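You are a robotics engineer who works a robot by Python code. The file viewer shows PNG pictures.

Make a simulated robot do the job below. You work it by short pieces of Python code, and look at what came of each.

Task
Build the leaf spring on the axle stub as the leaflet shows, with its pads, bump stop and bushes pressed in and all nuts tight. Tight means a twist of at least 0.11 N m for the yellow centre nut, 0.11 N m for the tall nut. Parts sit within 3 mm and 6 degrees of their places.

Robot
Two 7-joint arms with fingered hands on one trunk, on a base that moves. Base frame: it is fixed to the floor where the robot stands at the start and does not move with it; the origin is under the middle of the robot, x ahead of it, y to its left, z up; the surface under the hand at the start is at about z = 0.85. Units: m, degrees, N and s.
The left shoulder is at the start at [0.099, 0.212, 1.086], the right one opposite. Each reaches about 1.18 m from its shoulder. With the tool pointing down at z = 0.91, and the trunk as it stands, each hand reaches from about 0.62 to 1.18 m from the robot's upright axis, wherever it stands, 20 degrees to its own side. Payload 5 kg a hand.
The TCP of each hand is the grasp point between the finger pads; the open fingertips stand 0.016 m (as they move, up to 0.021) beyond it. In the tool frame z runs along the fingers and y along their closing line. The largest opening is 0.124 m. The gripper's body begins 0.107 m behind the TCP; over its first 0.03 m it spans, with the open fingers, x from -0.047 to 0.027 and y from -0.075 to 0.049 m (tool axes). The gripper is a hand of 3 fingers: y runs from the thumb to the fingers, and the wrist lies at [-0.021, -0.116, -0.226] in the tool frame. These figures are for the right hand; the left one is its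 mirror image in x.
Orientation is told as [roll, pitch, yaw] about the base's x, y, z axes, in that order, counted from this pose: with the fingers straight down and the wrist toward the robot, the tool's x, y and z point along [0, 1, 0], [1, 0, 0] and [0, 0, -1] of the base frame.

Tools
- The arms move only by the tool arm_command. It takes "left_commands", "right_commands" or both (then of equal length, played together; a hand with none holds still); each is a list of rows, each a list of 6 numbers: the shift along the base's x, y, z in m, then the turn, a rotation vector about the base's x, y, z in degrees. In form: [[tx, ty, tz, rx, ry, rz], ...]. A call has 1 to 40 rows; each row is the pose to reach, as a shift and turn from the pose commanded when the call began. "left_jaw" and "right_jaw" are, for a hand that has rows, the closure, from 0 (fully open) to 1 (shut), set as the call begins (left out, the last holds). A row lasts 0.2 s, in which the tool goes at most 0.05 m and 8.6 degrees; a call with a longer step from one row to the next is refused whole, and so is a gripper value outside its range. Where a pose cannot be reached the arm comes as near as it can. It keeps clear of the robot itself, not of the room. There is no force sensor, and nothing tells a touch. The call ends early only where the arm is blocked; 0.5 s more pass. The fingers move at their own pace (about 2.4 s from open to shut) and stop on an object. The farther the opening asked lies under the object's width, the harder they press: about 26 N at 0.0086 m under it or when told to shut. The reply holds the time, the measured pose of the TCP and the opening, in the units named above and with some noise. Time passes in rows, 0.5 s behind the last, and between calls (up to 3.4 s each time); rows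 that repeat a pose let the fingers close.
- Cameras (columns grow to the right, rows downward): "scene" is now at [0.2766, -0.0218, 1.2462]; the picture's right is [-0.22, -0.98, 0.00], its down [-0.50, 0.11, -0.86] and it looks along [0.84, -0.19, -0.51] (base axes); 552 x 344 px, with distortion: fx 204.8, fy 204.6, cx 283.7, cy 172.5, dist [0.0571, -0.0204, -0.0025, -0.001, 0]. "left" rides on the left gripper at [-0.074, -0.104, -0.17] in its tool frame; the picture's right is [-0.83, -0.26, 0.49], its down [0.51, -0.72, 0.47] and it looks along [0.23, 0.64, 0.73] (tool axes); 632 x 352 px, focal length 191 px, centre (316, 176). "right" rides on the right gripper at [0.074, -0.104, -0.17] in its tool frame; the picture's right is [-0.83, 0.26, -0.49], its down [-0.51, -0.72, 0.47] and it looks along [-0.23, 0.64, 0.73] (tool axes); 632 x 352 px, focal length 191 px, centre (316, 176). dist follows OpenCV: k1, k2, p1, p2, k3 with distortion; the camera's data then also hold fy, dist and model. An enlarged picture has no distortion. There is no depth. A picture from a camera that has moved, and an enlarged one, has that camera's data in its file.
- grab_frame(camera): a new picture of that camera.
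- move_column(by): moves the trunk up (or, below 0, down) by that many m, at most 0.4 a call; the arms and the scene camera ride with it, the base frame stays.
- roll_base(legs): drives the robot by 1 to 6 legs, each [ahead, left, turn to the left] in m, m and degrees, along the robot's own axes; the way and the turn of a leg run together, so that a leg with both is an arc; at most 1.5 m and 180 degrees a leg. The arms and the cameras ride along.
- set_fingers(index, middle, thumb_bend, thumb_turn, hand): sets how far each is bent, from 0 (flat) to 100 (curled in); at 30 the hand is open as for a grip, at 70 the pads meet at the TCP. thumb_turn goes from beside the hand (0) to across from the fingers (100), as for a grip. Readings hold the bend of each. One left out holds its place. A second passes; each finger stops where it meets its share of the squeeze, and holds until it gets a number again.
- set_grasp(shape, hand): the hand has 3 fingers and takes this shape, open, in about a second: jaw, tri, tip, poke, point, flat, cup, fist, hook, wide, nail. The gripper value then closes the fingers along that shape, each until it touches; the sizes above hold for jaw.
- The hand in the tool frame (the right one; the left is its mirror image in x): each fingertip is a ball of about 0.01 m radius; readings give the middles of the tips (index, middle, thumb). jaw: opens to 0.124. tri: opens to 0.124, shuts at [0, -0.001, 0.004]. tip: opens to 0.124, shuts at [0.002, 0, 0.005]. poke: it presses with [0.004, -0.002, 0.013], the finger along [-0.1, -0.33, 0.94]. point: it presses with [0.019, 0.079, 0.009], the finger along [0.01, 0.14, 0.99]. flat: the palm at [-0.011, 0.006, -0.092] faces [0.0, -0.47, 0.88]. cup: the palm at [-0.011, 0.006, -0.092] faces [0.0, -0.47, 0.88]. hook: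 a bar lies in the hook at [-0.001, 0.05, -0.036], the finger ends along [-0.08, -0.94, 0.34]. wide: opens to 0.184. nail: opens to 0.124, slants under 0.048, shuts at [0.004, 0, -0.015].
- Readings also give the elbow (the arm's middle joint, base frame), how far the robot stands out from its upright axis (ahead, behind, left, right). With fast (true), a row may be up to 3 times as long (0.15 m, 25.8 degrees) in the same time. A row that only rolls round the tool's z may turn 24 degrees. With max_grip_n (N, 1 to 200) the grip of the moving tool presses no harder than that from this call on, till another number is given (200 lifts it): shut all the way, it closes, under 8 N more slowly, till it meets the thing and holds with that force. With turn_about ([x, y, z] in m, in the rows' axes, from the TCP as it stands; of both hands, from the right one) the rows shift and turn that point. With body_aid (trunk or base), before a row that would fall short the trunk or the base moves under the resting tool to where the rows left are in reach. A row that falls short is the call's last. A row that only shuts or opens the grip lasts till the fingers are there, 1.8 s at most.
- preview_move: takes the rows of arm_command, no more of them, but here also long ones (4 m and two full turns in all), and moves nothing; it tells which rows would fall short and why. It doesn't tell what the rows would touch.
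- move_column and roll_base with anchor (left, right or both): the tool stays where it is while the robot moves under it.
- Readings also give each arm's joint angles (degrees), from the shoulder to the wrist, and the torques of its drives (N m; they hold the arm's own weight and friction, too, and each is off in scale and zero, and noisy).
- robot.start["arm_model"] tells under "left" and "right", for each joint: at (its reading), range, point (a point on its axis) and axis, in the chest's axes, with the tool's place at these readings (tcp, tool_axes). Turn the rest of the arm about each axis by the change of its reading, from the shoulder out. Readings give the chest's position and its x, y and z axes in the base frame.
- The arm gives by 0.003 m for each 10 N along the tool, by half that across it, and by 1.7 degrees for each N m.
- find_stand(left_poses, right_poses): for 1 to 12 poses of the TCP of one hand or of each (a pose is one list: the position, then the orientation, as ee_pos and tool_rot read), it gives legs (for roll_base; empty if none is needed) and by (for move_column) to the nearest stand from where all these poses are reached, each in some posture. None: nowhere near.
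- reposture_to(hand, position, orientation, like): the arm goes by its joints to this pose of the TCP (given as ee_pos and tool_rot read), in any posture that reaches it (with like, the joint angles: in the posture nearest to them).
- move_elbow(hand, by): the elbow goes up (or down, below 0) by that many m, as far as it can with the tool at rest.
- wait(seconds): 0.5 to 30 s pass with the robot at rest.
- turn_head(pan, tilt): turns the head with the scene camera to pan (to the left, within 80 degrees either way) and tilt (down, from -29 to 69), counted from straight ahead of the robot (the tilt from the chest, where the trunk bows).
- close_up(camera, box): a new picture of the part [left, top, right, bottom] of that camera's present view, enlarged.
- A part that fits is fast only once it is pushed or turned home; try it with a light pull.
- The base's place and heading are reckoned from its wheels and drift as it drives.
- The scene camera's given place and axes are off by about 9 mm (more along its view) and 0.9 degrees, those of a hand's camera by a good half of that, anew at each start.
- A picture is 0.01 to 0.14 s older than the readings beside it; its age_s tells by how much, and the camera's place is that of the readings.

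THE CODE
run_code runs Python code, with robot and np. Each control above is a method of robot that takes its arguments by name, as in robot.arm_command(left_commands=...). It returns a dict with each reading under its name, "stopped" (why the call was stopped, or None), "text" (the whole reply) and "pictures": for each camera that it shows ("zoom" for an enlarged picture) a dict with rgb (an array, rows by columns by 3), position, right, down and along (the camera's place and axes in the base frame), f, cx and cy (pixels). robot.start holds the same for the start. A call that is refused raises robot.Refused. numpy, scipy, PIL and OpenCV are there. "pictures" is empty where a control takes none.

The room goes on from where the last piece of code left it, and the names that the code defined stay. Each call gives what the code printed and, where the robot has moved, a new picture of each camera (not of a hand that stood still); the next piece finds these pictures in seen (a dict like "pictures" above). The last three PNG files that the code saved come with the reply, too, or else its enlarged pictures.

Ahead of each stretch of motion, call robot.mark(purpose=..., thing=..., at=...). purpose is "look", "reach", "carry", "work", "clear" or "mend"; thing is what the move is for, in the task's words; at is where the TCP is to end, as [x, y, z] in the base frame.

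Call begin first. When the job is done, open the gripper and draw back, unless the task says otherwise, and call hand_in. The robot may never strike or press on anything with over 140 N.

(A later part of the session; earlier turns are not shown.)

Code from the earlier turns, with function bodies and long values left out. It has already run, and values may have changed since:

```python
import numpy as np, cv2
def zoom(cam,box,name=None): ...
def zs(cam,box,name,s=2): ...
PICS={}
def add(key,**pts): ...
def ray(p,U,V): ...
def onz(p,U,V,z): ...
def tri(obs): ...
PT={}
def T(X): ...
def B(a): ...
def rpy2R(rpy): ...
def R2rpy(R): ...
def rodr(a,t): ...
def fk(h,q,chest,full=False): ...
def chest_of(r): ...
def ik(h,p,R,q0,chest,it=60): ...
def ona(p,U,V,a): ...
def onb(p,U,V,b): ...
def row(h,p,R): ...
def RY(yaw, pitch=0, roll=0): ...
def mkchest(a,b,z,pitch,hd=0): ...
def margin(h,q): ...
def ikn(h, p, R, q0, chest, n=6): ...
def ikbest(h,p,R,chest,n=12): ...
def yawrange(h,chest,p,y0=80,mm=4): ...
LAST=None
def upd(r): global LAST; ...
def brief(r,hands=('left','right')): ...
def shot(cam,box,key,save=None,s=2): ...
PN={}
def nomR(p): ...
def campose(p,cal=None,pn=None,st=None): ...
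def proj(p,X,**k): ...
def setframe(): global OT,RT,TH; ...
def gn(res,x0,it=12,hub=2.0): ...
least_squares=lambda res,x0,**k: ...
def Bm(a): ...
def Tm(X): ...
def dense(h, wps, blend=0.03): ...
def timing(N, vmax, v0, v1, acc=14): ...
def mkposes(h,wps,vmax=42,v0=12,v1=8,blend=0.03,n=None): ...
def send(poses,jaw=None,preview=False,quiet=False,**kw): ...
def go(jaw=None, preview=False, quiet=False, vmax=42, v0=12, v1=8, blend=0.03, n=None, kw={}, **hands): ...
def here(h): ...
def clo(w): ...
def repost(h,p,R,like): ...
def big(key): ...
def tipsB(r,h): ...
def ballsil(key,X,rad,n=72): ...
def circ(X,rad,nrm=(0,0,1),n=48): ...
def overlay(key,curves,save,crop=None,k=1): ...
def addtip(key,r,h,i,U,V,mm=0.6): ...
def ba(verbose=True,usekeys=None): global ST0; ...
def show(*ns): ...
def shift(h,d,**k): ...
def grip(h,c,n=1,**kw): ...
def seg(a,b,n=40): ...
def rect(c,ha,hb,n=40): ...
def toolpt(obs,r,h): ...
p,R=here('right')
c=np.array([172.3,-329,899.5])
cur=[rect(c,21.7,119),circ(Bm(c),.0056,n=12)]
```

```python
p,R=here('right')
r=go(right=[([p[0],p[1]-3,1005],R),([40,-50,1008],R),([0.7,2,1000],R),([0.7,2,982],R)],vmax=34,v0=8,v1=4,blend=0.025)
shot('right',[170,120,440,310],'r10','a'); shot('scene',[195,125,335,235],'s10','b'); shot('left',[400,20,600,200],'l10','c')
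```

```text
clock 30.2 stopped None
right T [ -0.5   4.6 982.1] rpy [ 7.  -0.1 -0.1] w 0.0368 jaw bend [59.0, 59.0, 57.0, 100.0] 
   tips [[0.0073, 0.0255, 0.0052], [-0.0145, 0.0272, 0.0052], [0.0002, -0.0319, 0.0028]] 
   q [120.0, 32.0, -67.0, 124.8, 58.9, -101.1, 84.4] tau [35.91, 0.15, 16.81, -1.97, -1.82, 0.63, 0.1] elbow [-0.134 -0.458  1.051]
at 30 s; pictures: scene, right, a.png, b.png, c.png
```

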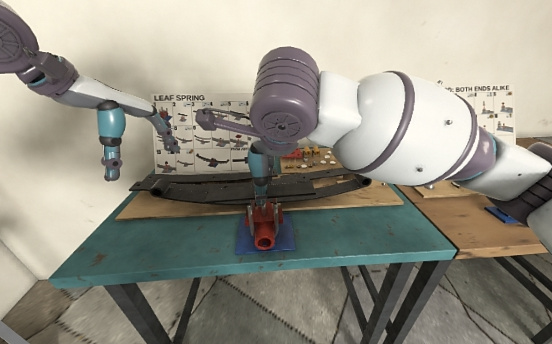

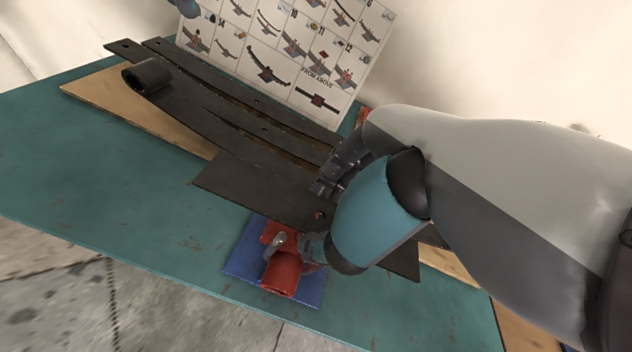

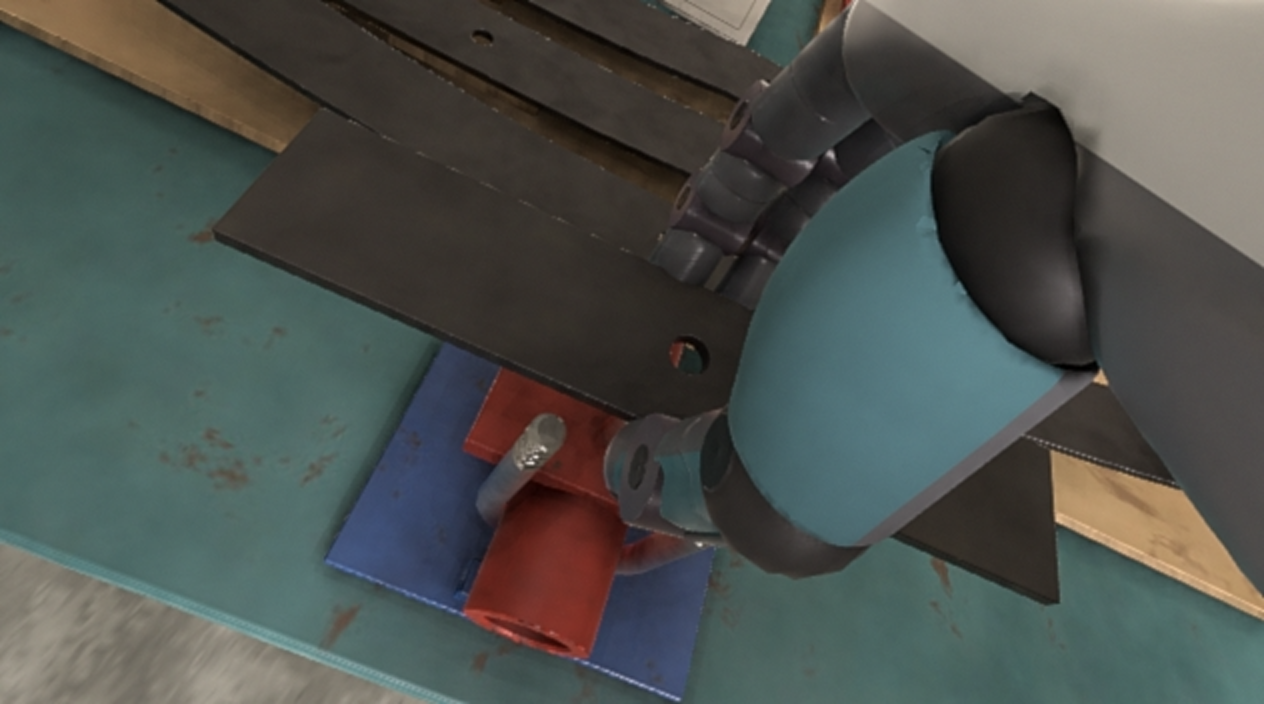

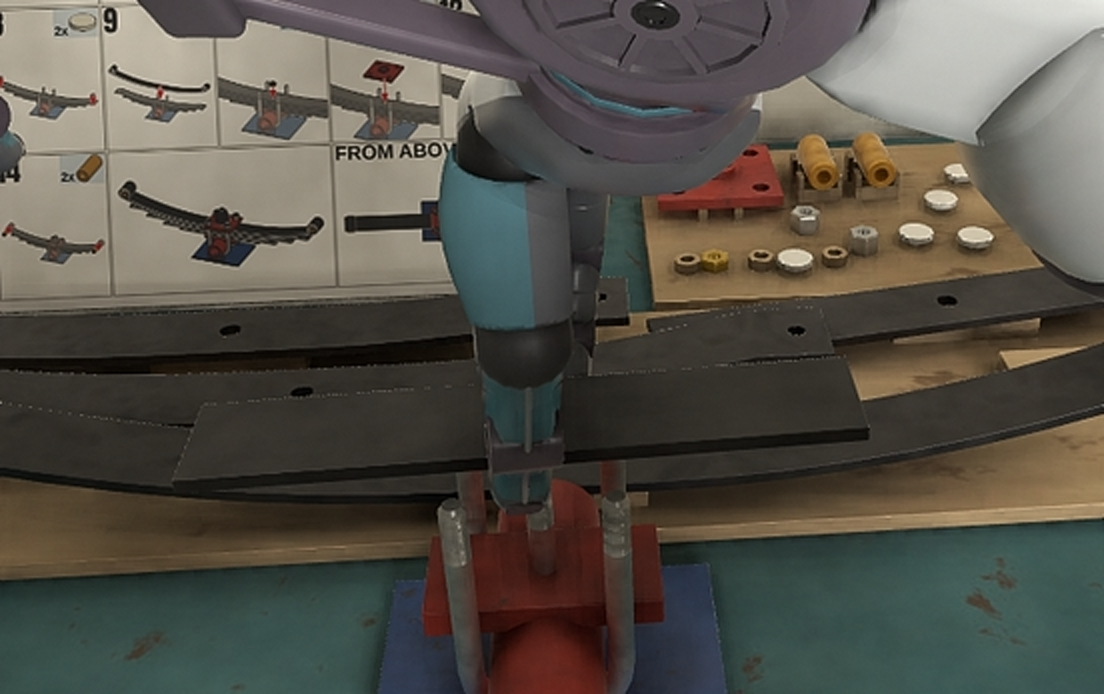

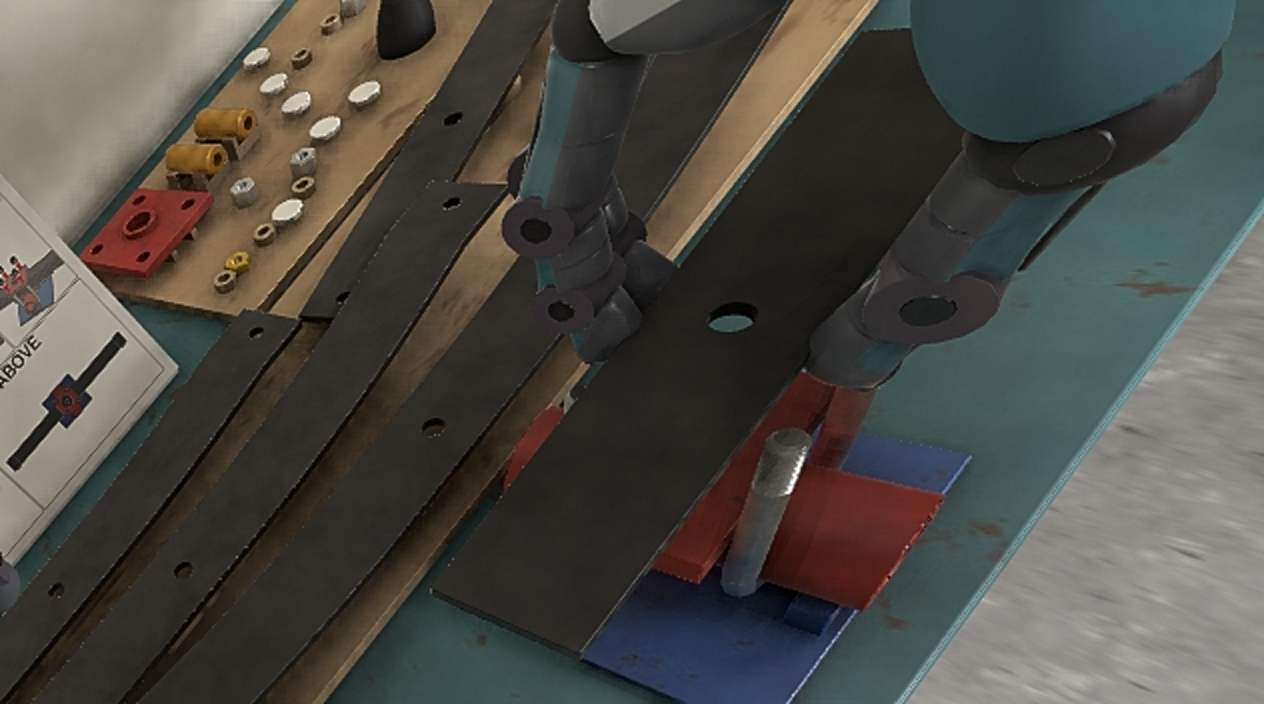

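```python
_shot1=shot
def shot(cam,box,key,save=None,s=2):
    p=_shot1(cam,box,key,save,s); p['pose']=cam+'@%.1f'%LAST['clock']; return p
for k,c_ in (('r10','right'),('s10','scene'),('l10','left')): PICS[k]['pose']=c_+'@%.1f'%LAST['clock']
REG={}
def reg(key,sp=0.001,sr=0.002,**pts):
    p=PICS[key]; L=REG.setdefault(p['pose'],{})
    for n,uv in pts.items(): L[(key,n)]=uv
    def res(x): return np.concatenate([(proj(k,PT[n],pn=x)-uv)/1.2 for (k,n),uv in L.items()]+[x/([sp]*3+[sr]*3)])
    s=gn(res,np.zeros(6),5); PN[p['pose']]=s.x
    print('reg',key,np.round(s.x*1000,1),'res',np.round(np.abs(s.fun[:-6]).max()*1.2,1))
def tT(*obs):
    X,e=tri(obs); return Tm(X).round(1),[float(x) for x in e]
reg('r10',UFL=(549,428),BPfl=(327,562),BPfr=(682,698),L4c=(483,37),SFL=(466,442))
reg('s10',UFL=(450,506),UFR=(614,497),BPbl=(396,581),BPbr=(709,565),L3c=(230,330),L4c=(301,391),L4b=(796,330),P1=(795,258),P3=(975,236),SFR=(663,596),SFL=(423,614))
reg('l10',UFL=(791,439),BPfr=(971,456),L5c=(433,427),L4c=(183,570),L3c=(56,590),L4b=(451,203),L3b=(256,332),P1=(287,209),P3=(365,91))
print('hole',tT(('r10',689,355),('l10',732,317)))
print('fl',tT(('r10',214,231),('s10',173,482),('l10',582,653)),'bl',tT(('r10',322,107),('s10',203,405),('l10',432,589)))
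print('fr',tT(('r10',1059,600),('s10',868,428)),'br',tT(('r10',1050,448),('s10',845,355),('l10',864,30)))
print(here('right')[0])
```

```text
reg r10 [-0.1 -0.8  0.   1.2  0.3 -2.8] res 2.1
reg s10 [ 0.5 -0.7  0.2  0.5  0.5  0.4] res 4.2
reg l10 [-0.3 -0.3 -0.5  1.1  2.3  1.1] res 1.3
hole (array([  0.5,   2.1, 981.4]), [0.05, 0.05])
fl (array([-21.5, 121.3, 977.4]), [0.28, 0.33, 0.21]) bl (array([ 23. , 121.5, 978. ]), [0.7, 0.36, 0.39])
fr (array([ -22.1, -117. ,  985.4]), [0.33, 0.33]) br (array([  21.7, -117.1,  986.5]), [0.17, 0.18, 0.32])
[  0.7   2.  982. ]
at 30 s; pictures: none, as the robot has not moved
```

```python
R=RY(0,0,9)
r=go(right=[([0.3,-0.1,978],R),([0.3,-0.1,960],R)],vmax=6,v0=3,v1=3,blend=0.002)
shot('right',[250,170,360,290],'r11','a'); shot('left',[440,70,560,190],'l11','b'); shot('scene',[225,175,305,240],'s11','c')
```

```text
clock 31.9 stopped None
right T [  0.9   1.  960.3] rpy [ 8.9 -0.3 -0.1] w 0.0361 jaw bend [59.0, 59.0, 57.0, 100.0] 
   tips [[0.0075, 0.0269, 0.0049], [-0.0145, 0.0272, 0.0052], [0.0002, -0.0319, 0.0028]] 
   q [117.2, 33.7, -67.2, 126.2, 56.7, -98.6, 84.9] tau [35.99, 0.03, 16.92, -1.45, -1.69, 0.74, 0.21] elbow [-0.145 -0.469  1.035]
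at 32 s; pictures: scene, right, a.png, b.png, c.png
```

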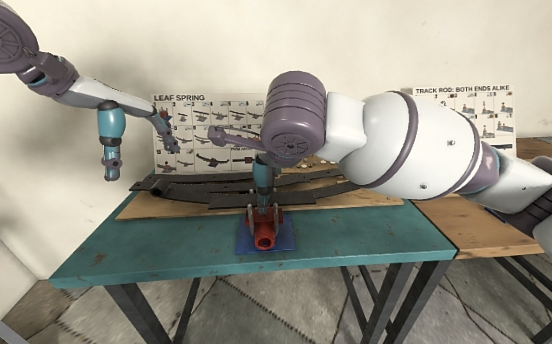

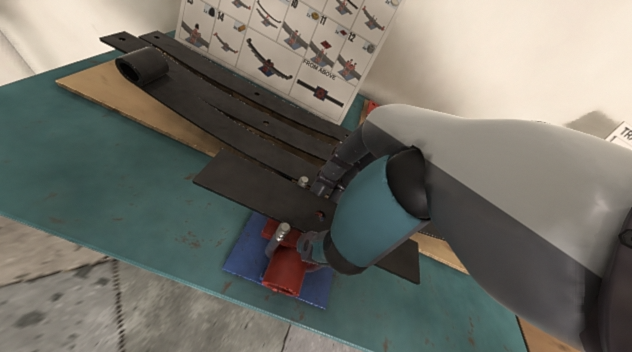

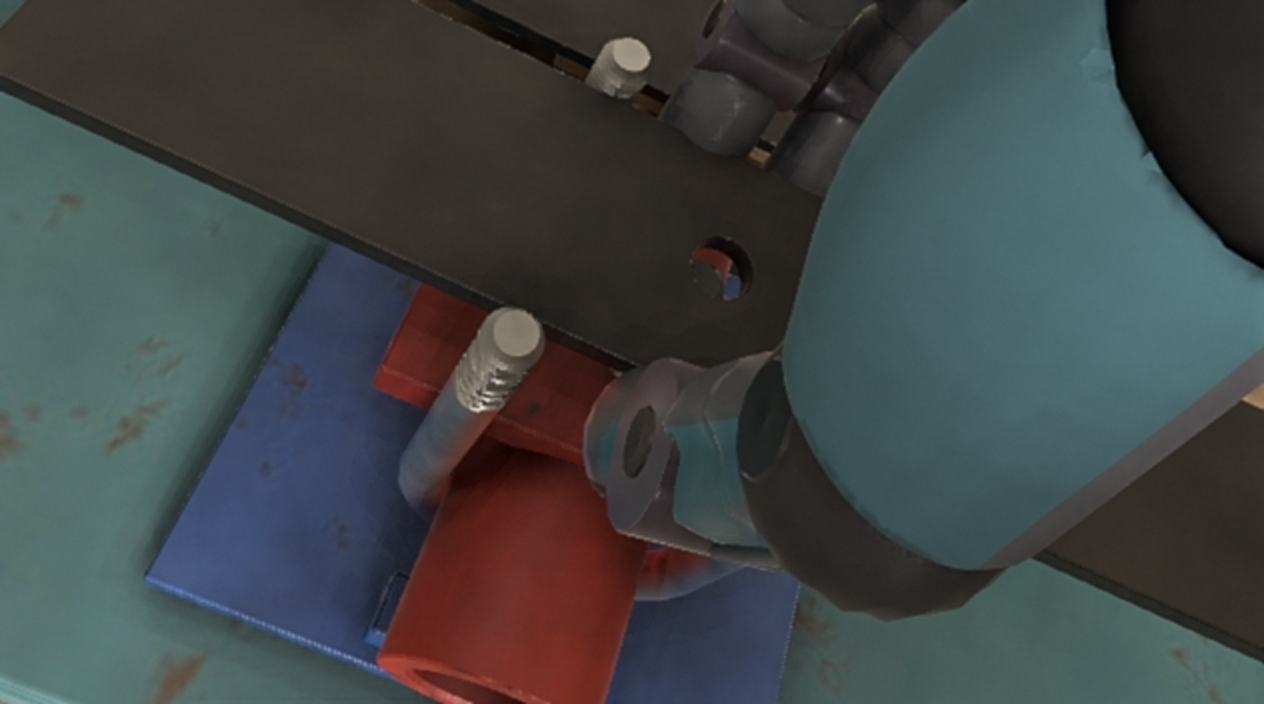

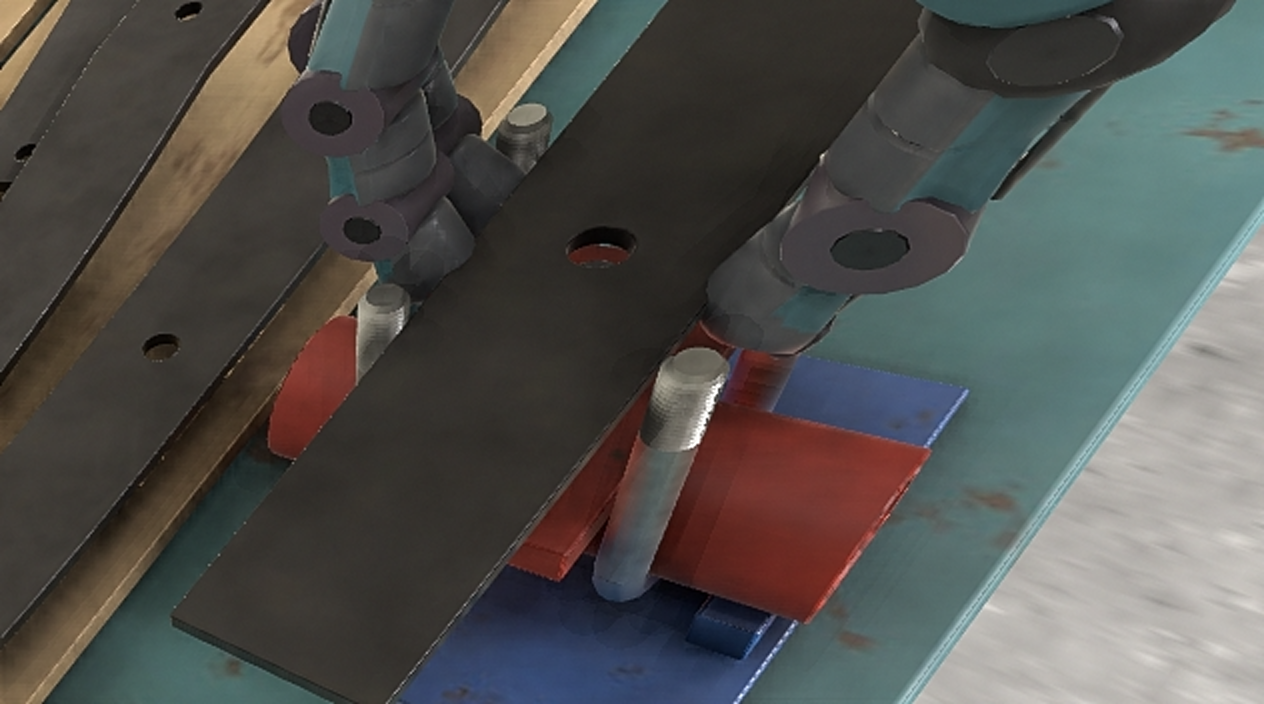

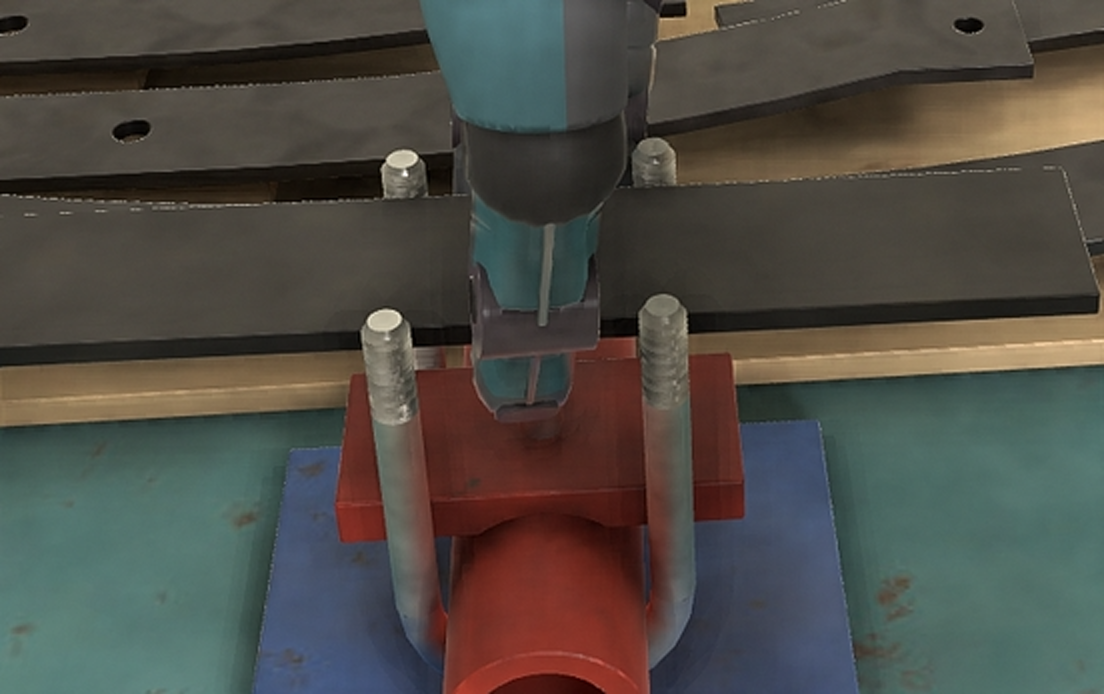

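```python
reg('r11',UFL=(516,332),UBL=(631,54),BPfl=(146,576),SFL=(376,366))
reg('l11',UFL=(698,363),UBL=(386,294),UBR=(529,115),BPfr=(968,391),L5c=(161,347),L4b=(188,11))
print('hole',tT(('r11',721,268),('l11',601,246)))
```

```text
reg r11 [-0.5  1.1 -0.1  0.9  1.3  1. ] res 4.7
reg l11 [ 0.4  0.3 -0.7 -0.4  3.  -0.3] res 2.0
hole (array([  0.3,  -1.1, 959. ]), [0.26, 0.26])
at 32 s; pictures: none, as the robot has not moved
```

```python
r=go(right=[([0.1,0.6,958],R),([0.1,0.6,948],R)],vmax=3,v0=2,v1=3,blend=0.001)
shot('left',[440,70,560,190],'l12','a')
```

```text
clock 33.3 stopped None
right T [ -0.    0.  947.5] rpy [ 8.9 -0.3  0. ] w 0.0352 jaw bend [59.0, 59.0, 57.0, 100.0] 
   tips [[0.0107, 0.0273, 0.0036], [-0.0162, 0.027, 0.0045], [0.0002, -0.0319, 0.0028]] 
   q [116.1, 34.0, -67.8, 126.7, 55.4, -98.0, 85.0] tau [35.88, 2.19, 16.33, -0.59, -1.66, 0.03, 0.06] elbow [-0.144 -0.477  1.029]
at 33 s; pictures: scene, right, a.png
```

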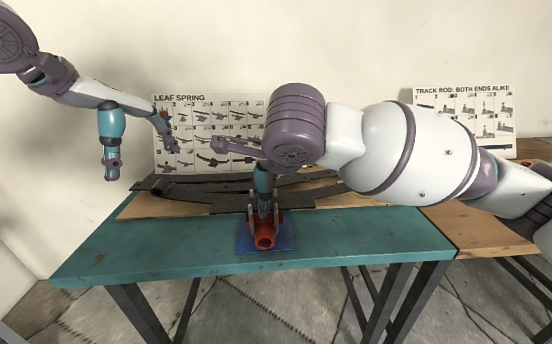

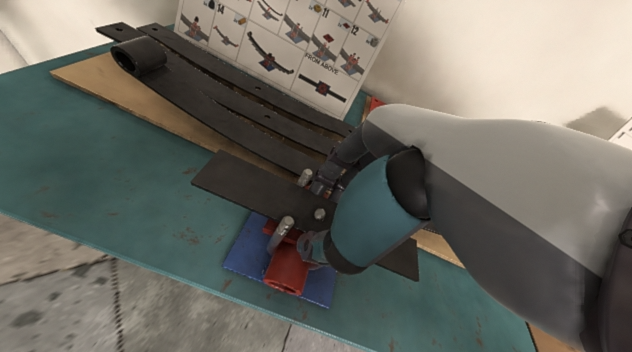

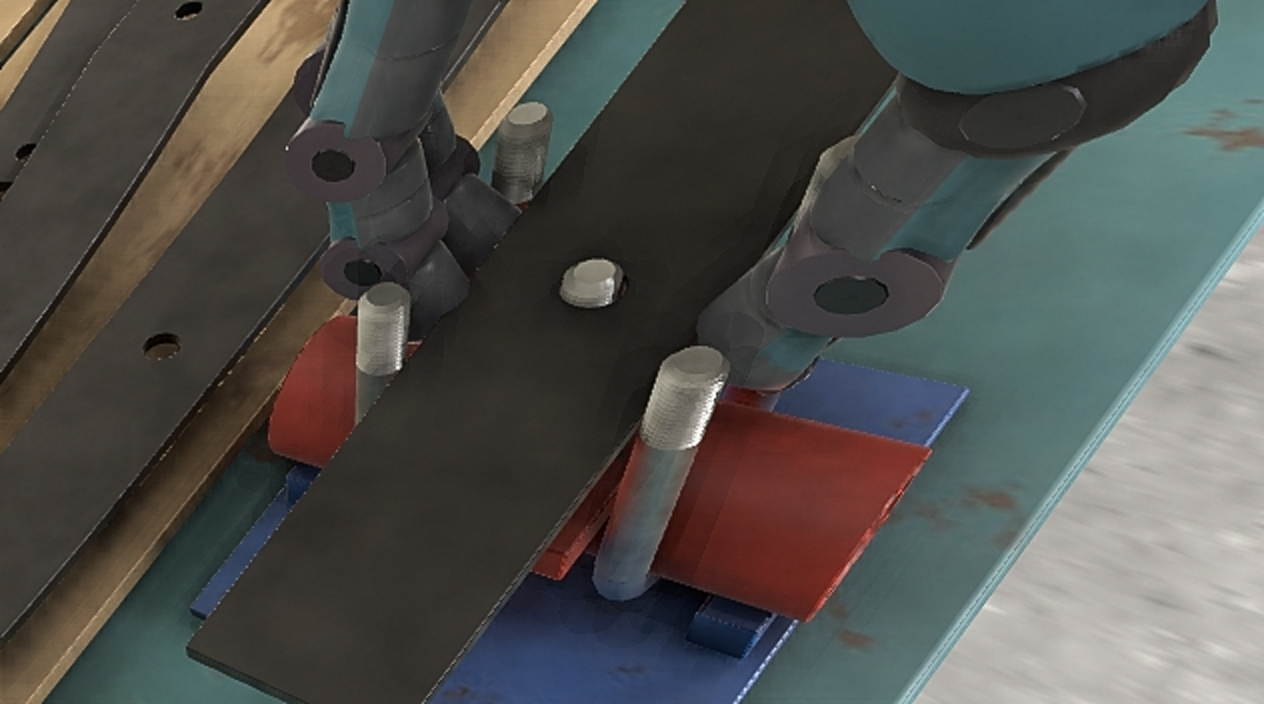

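```python
r=go(right=[([0.3,0.6,918],R)],vmax=7,v0=4,v1=2)
shot('left',[440,70,560,190],'l13','a'); shot('scene',[205,175,325,255],'s13','b')
```

```text
clock 34.7 stopped None
right T [  0.4   2.1 921.4] rpy [ 8.8 -0.1 -0.2] w 0.0354 jaw bend [59.0, 58.0, 57.0, 100.0] 
   tips [[0.0107, 0.0273, 0.0036], [-0.0162, 0.027, 0.0045], [0.0002, -0.0319, 0.0028]] 
   q [113.8, 34.3, -69.4, 126.8, 52.5, -96.5, 85.2] tau [31.89, 0.57, 13.97, -0.89, -0.73, 0.13, -0.05] elbow [-0.151 -0.476  1.014]
at 35 s; pictures: scene, right, a.png, b.png
```

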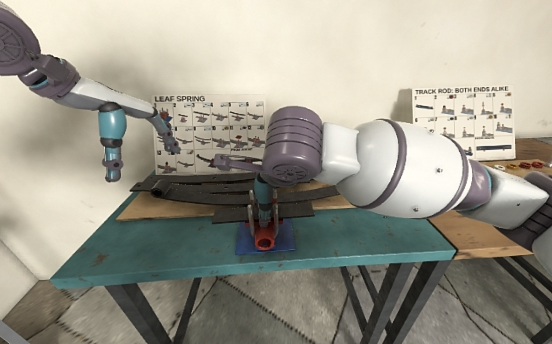

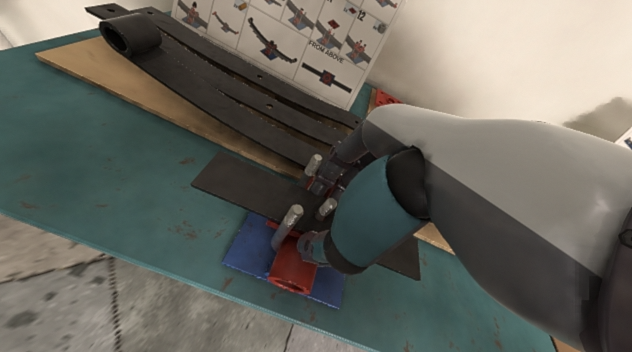

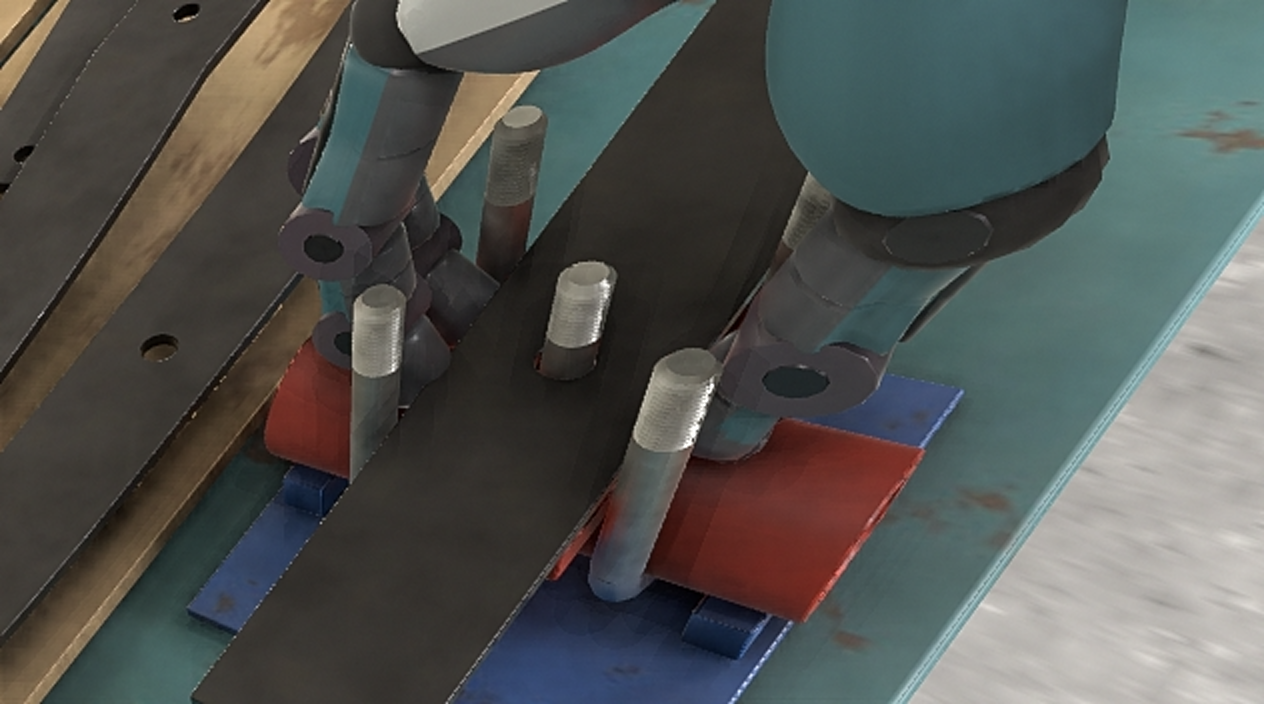

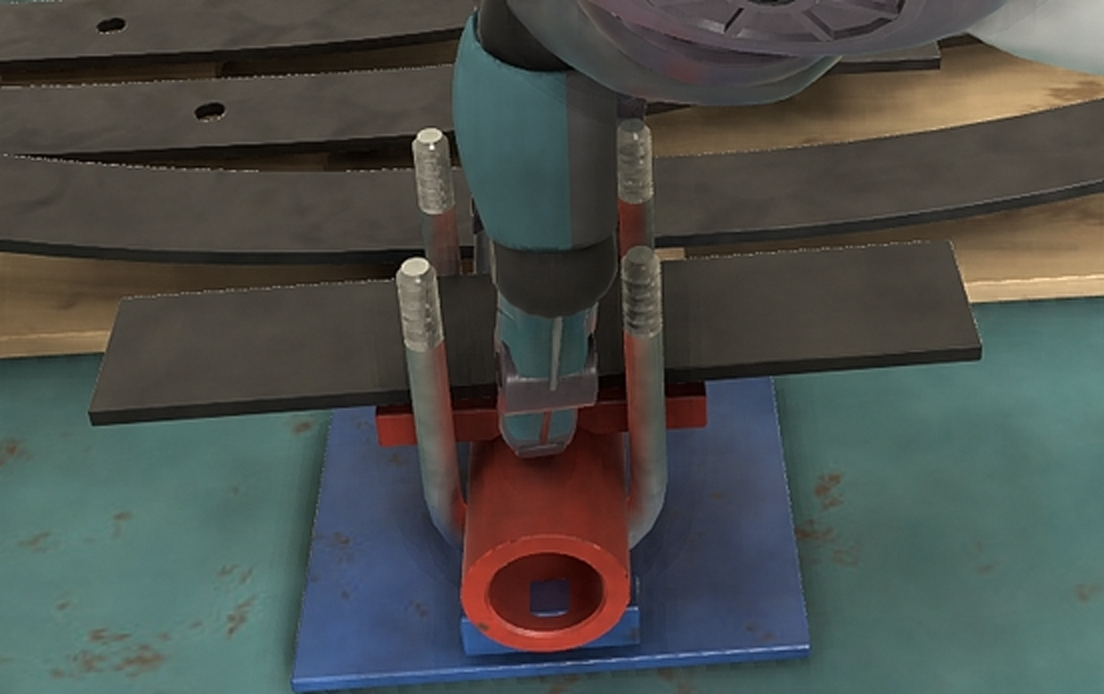

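```python
robot.mark(purpose='clear',thing='shortest leaf',at=list(Bm([0,0,1000])))
r=go(right=[([0.3,0.6,920.5],R)],jaw={'right':clo(52)},n=4,quiet=True)
robot.mark(purpose='reach',thing='second leaf',at=list(Bm([237,-220,878])))
r=go(right=[([0.3,0.6,1005],RY(0,0,6)),([200,-190,1000],RY(8)),([236,-220,960],RY(9.5)),([236,-220,920],RY(9.5))],vmax=40,v0=10,blend=0.025)
shot('right',[90,60,440,330],'r14','a'); shot('scene',[205,175,325,255],'s14','b'); shot('left',[410,40,600,220],'l14','c')
```

```text
clock 40.3 stopped None
right T [ 234.7 -219.4  919.7] rpy [-0.1  0.1  9.2] w 0.0516 jaw bend [53.0, 53.0, 54.0, 100.0] 
   tips [[0.009, 0.0358, 0.0046], [-0.0162, 0.0348, 0.0049], [-0.0003, -0.0359, 0.0037]] 
   q [114.6, 44.0, -66.1, 93.7, 60.6, -76.2, 36.5] tau [40.53, 3.91, 17.02, 1.72, -0.55, 1.07, 0.04] elbow [-0.192 -0.542  1.025]
at 40 s; pictures: scene, right, a.png, b.png, c.png
```

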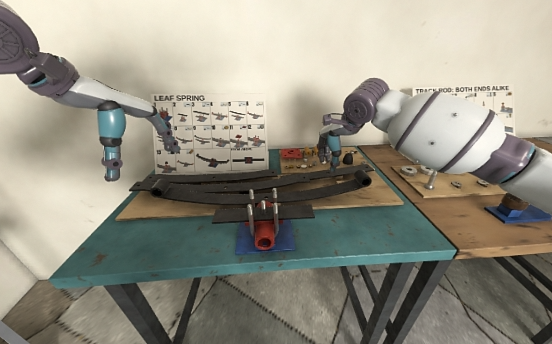

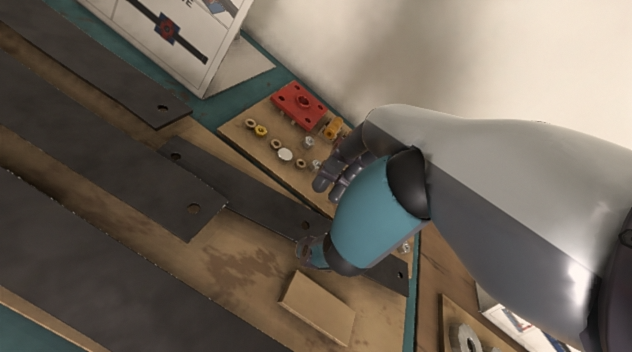

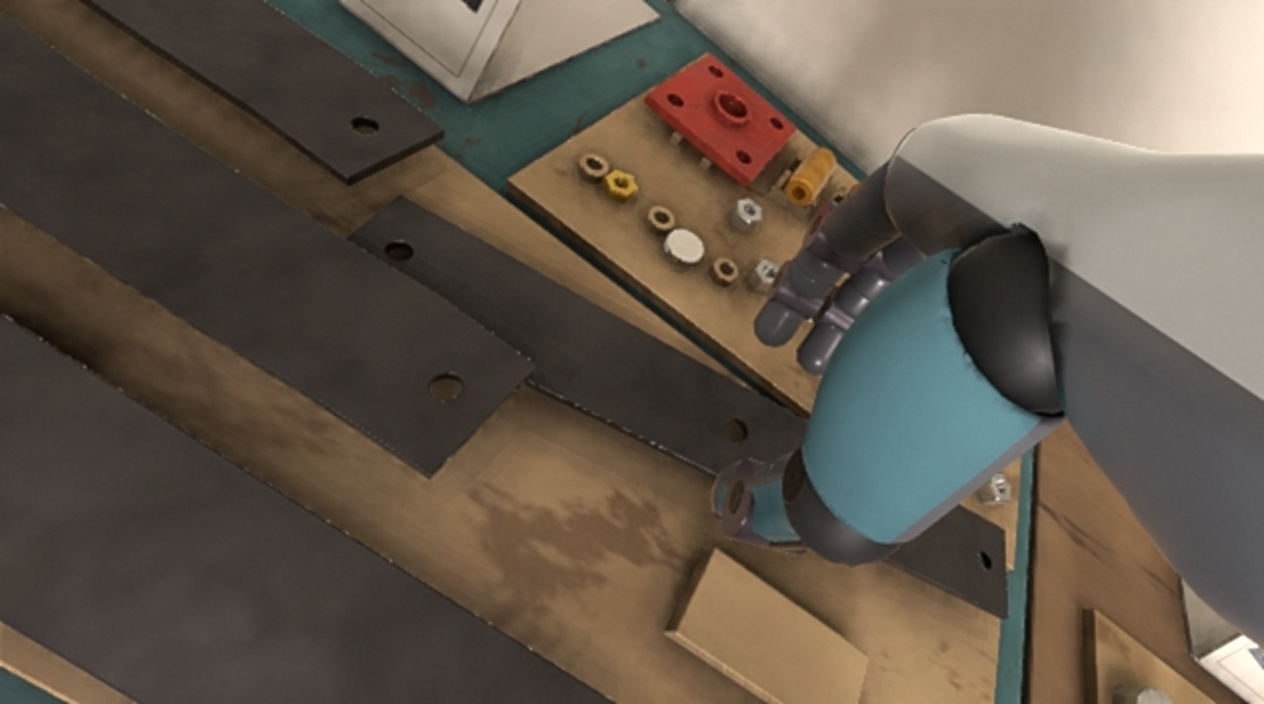

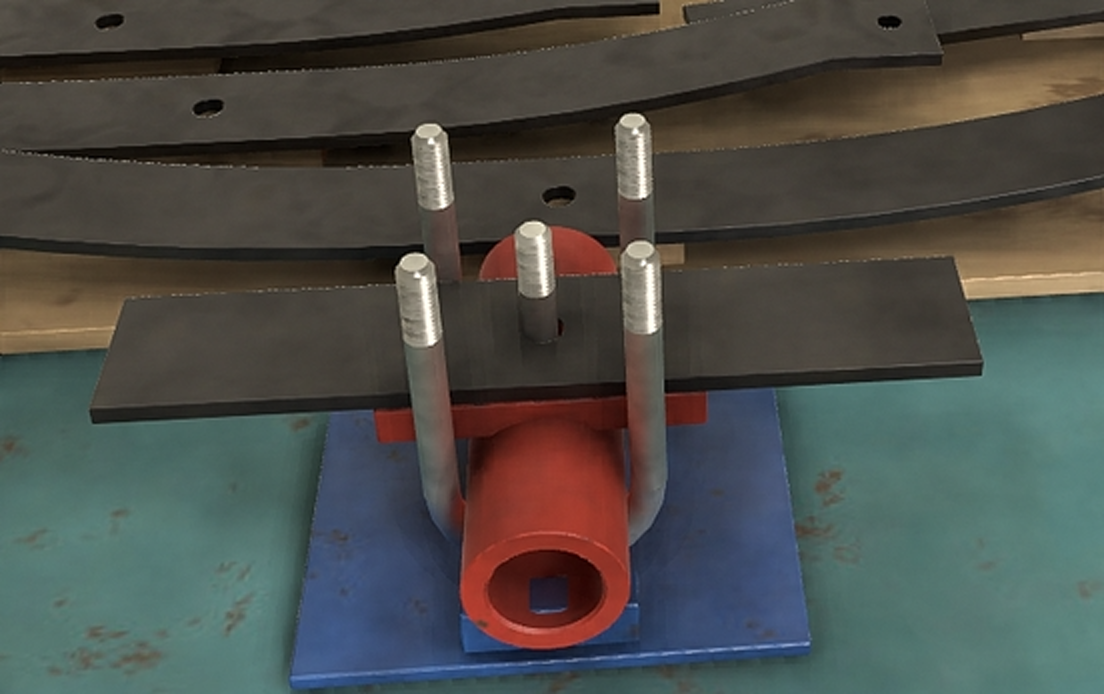

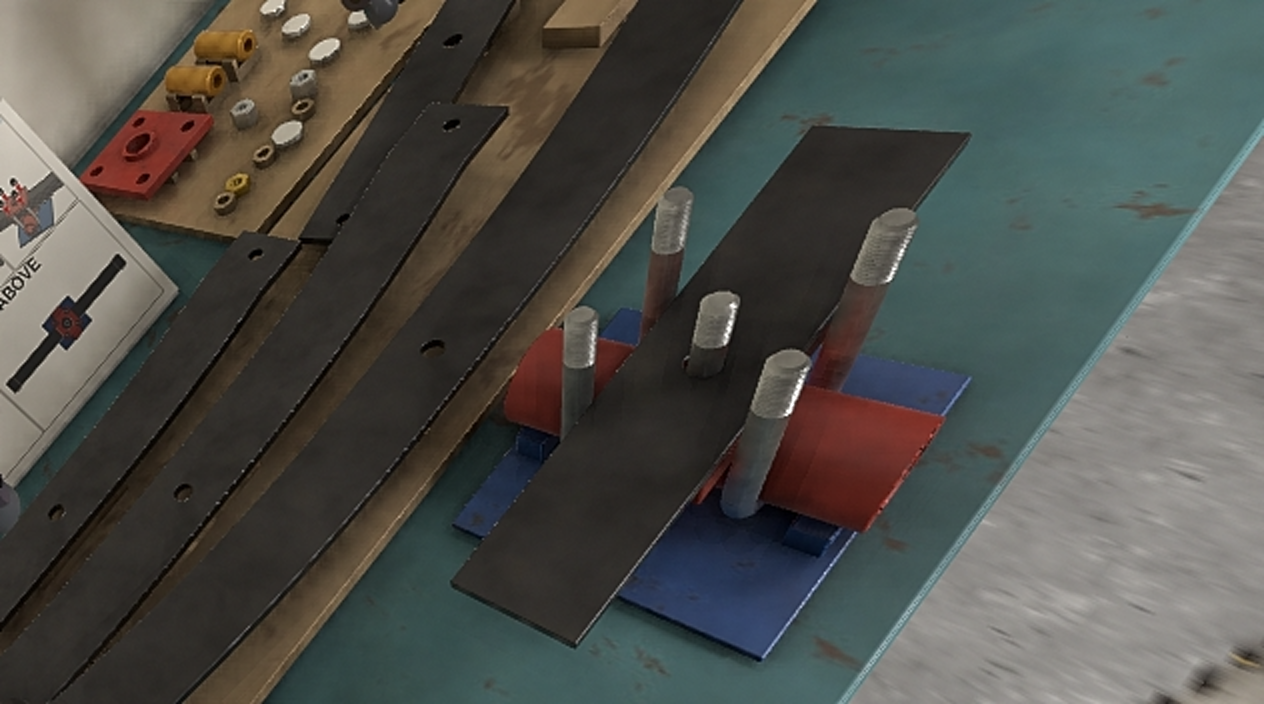

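```python
reg('r14',L3b=(365,126),L4b=(446,387),HFL=(676,101),HBL=(716,70),HFR=(744,158),HBR=(776,124),P1=(684,245),Y=(622,183),N1=(748,209),R1=(594,165),R3=(724,269))
a_,c_,b_=Tm(onz('r14',399,251,.878)),Tm(onz('r14',737,430,.8775)),Tm(onz('r14',986,560,.878)); print(a_,c_,b_,np.degrees(np.arctan2(b_[0]-a_[0],a_[1]-b_[1])))
print(Tm(tipsB(LAST,'right')))
reg('l14',UFL=(789,359),UBL=(580,315),UBR=(675,194),UFR=(898,217),CB=(720,298),BPfr=(970,377),BPfl=(762,655),BPbl=(453,525),L5c=(432,347),L4c=(182,492))
reg('s14',UFL=(414,261),UBL=(428,130),UBR=(632,120),UFR=(641,248),CB=(532,229),BPfr=(809,643),BPfl=(291,676),L5c=(559,195),L4c=(208,107))
print(tT(('s14',90,409),('l14',578,641)),tT(('s14',126,298),('l14',451,581)),tT(('s14',952,257),('l14',811,126)),tT(('s14',983,363),('l14',971,132)))
```

```text
reg r14 [ 0.4 -0.5  0.1 -0.4  0.6 -0.8] res 1.8
[212.1664 -72.2462 878.    ] [ 237.7676 -224.4809  877.5   ] [ 264.0764 -378.1853  878.    ] 9.629892122855885
[[ 268.6137 -204.8236  915.0218]
 [ 271.6581 -229.8596  914.7676]
 [ 199.3268 -225.4737  916.0632]]
reg l14 [-0.3 -0.8 -0.2 -0.1  1.3 -1.1] res 2.3
reg s14 [ 0.2  0.   0.1 -0.8  0.5  0. ] res 1.3
(array([-21.2, 118. , 916.9]), [0.52, 0.52]) (array([ 23.5, 118.2, 916.3]), [0.14, 0.14]) (array([  22. , -120.3,  915.8]), [0.07, 0.07]) (array([ -22.5, -120.5,  915.8]), [0.35, 0.35])
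at 40 s; pictures: none, as the robot has not moved
```

```python
r=go(right=[([238,-221.3,905],RY(9.6)),([238,-221.3,877.5],RY(9.6))],vmax=14,v0=8,v1=3,blend=0.003,quiet=True)
r=grip('right',1.0)
robot.mark(purpose='carry',thing='second leaf',at=list(Bm([0,4,922])))
r=go(right=[([238.3,-221.3,880],RY(8.5)),([239,-223,882],RY(0)),([239,-226,915],RY(0))],vmax=12,v0=3,v1=6,blend=0.003)
shot('right',[90,60,440,330],'r15','a'); shot('scene',[265,135,405,215],'s15','b')
```

```text
clock 42.8 stopped None
right T [ 238.  -222.2  877.1] rpy [0.  0.2 9.9] w 0.0377 jaw bend [58.0, 58.0, 57.0, 100.0] 
   tips [[0.0079, 0.0279, 0.0053], [-0.0147, 0.028, 0.0048], [0.0, -0.0306, 0.0026]] 
   q [112.0, 44.5, -67.5, 93.6, 59.0, -72.7, 36.5] tau [40.93, 4.04, 17.62, 2.39, -0.57, 0.99, 0.11] elbow [-0.201 -0.548  1.011]
clock 45.2 stopped None
right T [ 240.  -227.1  915.2] rpy [0.2 0.2 0.3] w 0.037 jaw bend [58.0, 58.0, 57.0, 100.0] 
   tips [[0.0079, 0.0279, 0.0053], [-0.015, 0.0289, 0.0046], [0.0004, -0.0309, 0.0042]] 
   q [115.0, 43.4, -67.2, 93.9, 56.3, -79.4, 45.9] tau [44.93, 1.68, 20.94, 1.61, -1.17, 1.58, 0.22] elbow [-0.191 -0.541  1.026]
at 45 s; pictures: scene, right, a.png, b.png
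```

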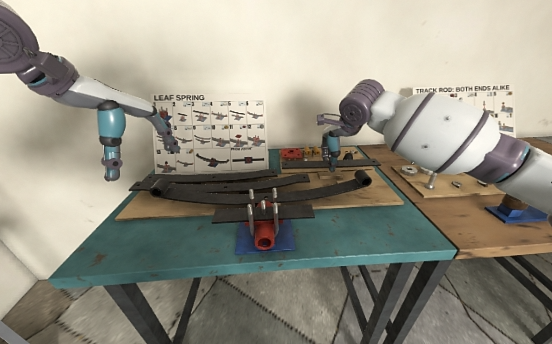

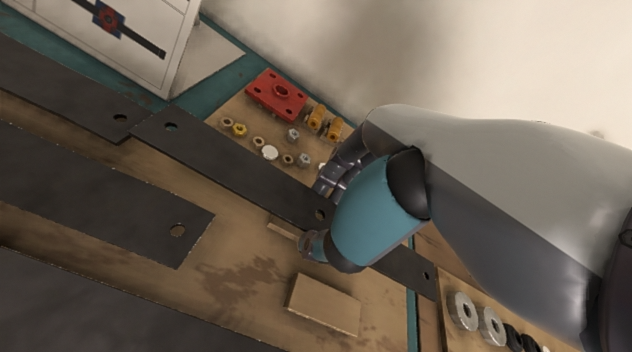

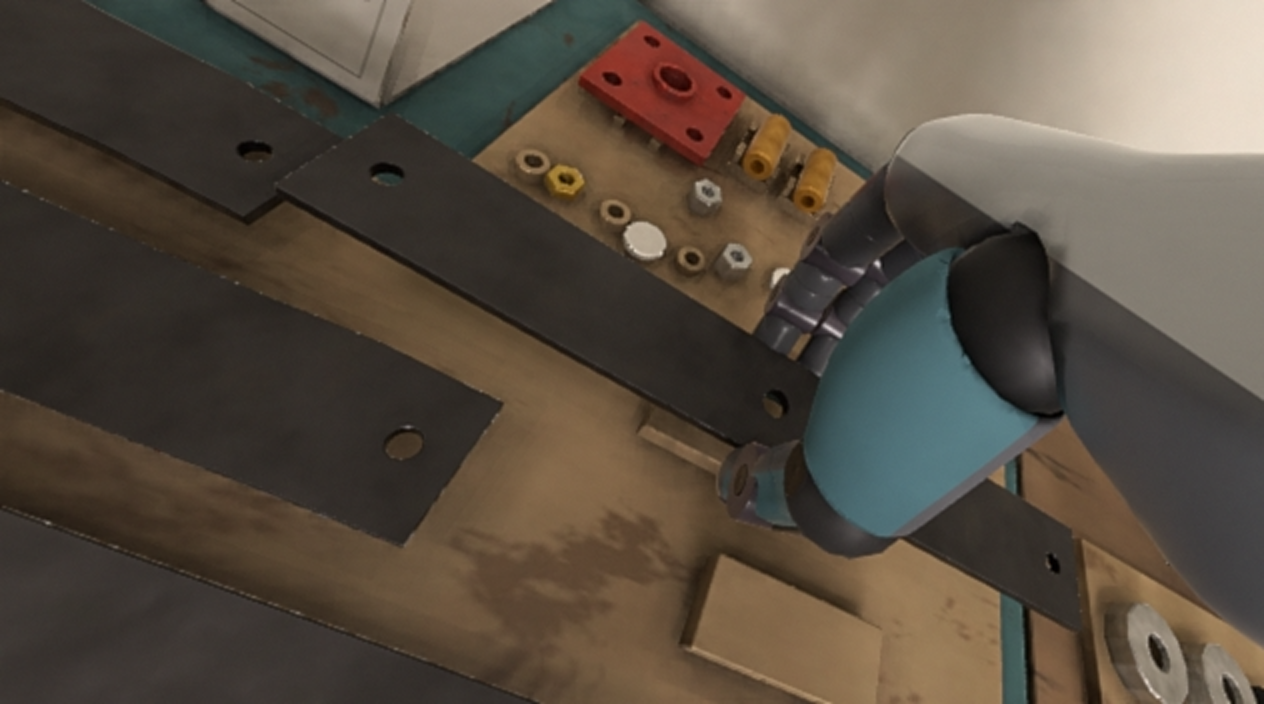

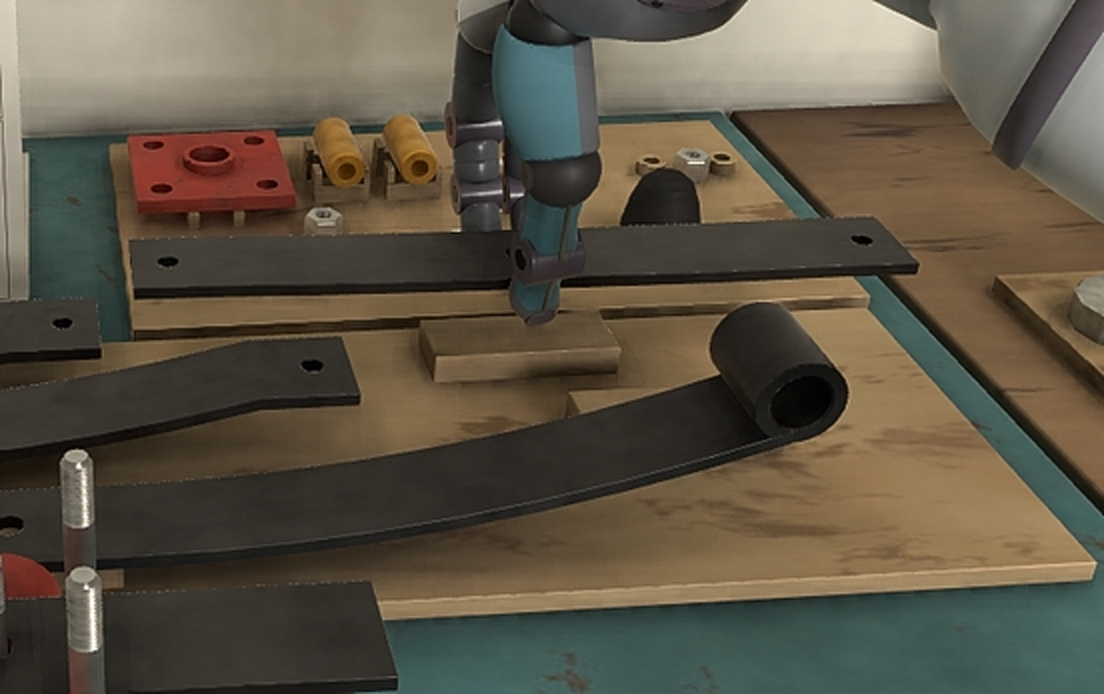

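```python
R=RY(0)
r=go(right=[([225,-226,1000],R),([30,-30,1003],R),([0.3,3.3,995],R),([0.3,3.3,978],R)],vmax=32,v0=8,v1=4,blend=0.025)
shot('right',[110,100,450,310],'r16','a'); shot('scene',[175,135,355,250],'s16','b'); shot('left',[390,0,632,240],'l16','c')
```

```text
clock 48.8 stopped None
right T [  0.7   5.  976.9] rpy [0.1 0.  0. ] w 0.036 jaw bend [58.0, 58.0, 57.0, 100.0] 
   tips [[0.0089, 0.0276, 0.0052], [-0.015, 0.0289, 0.0046], [-0.0008, -0.0307, 0.0013]] 
   q [127.3, 30.5, -75.1, 123.2, 61.5, -101.7, 85.1] tau [38.8, 0.27, 18.58, -3.14, -1.85, 0.44, 0.23] elbow [-0.127 -0.448  1.101]
at 49 s; pictures: scene, right, a.png, b.png, c.png
```

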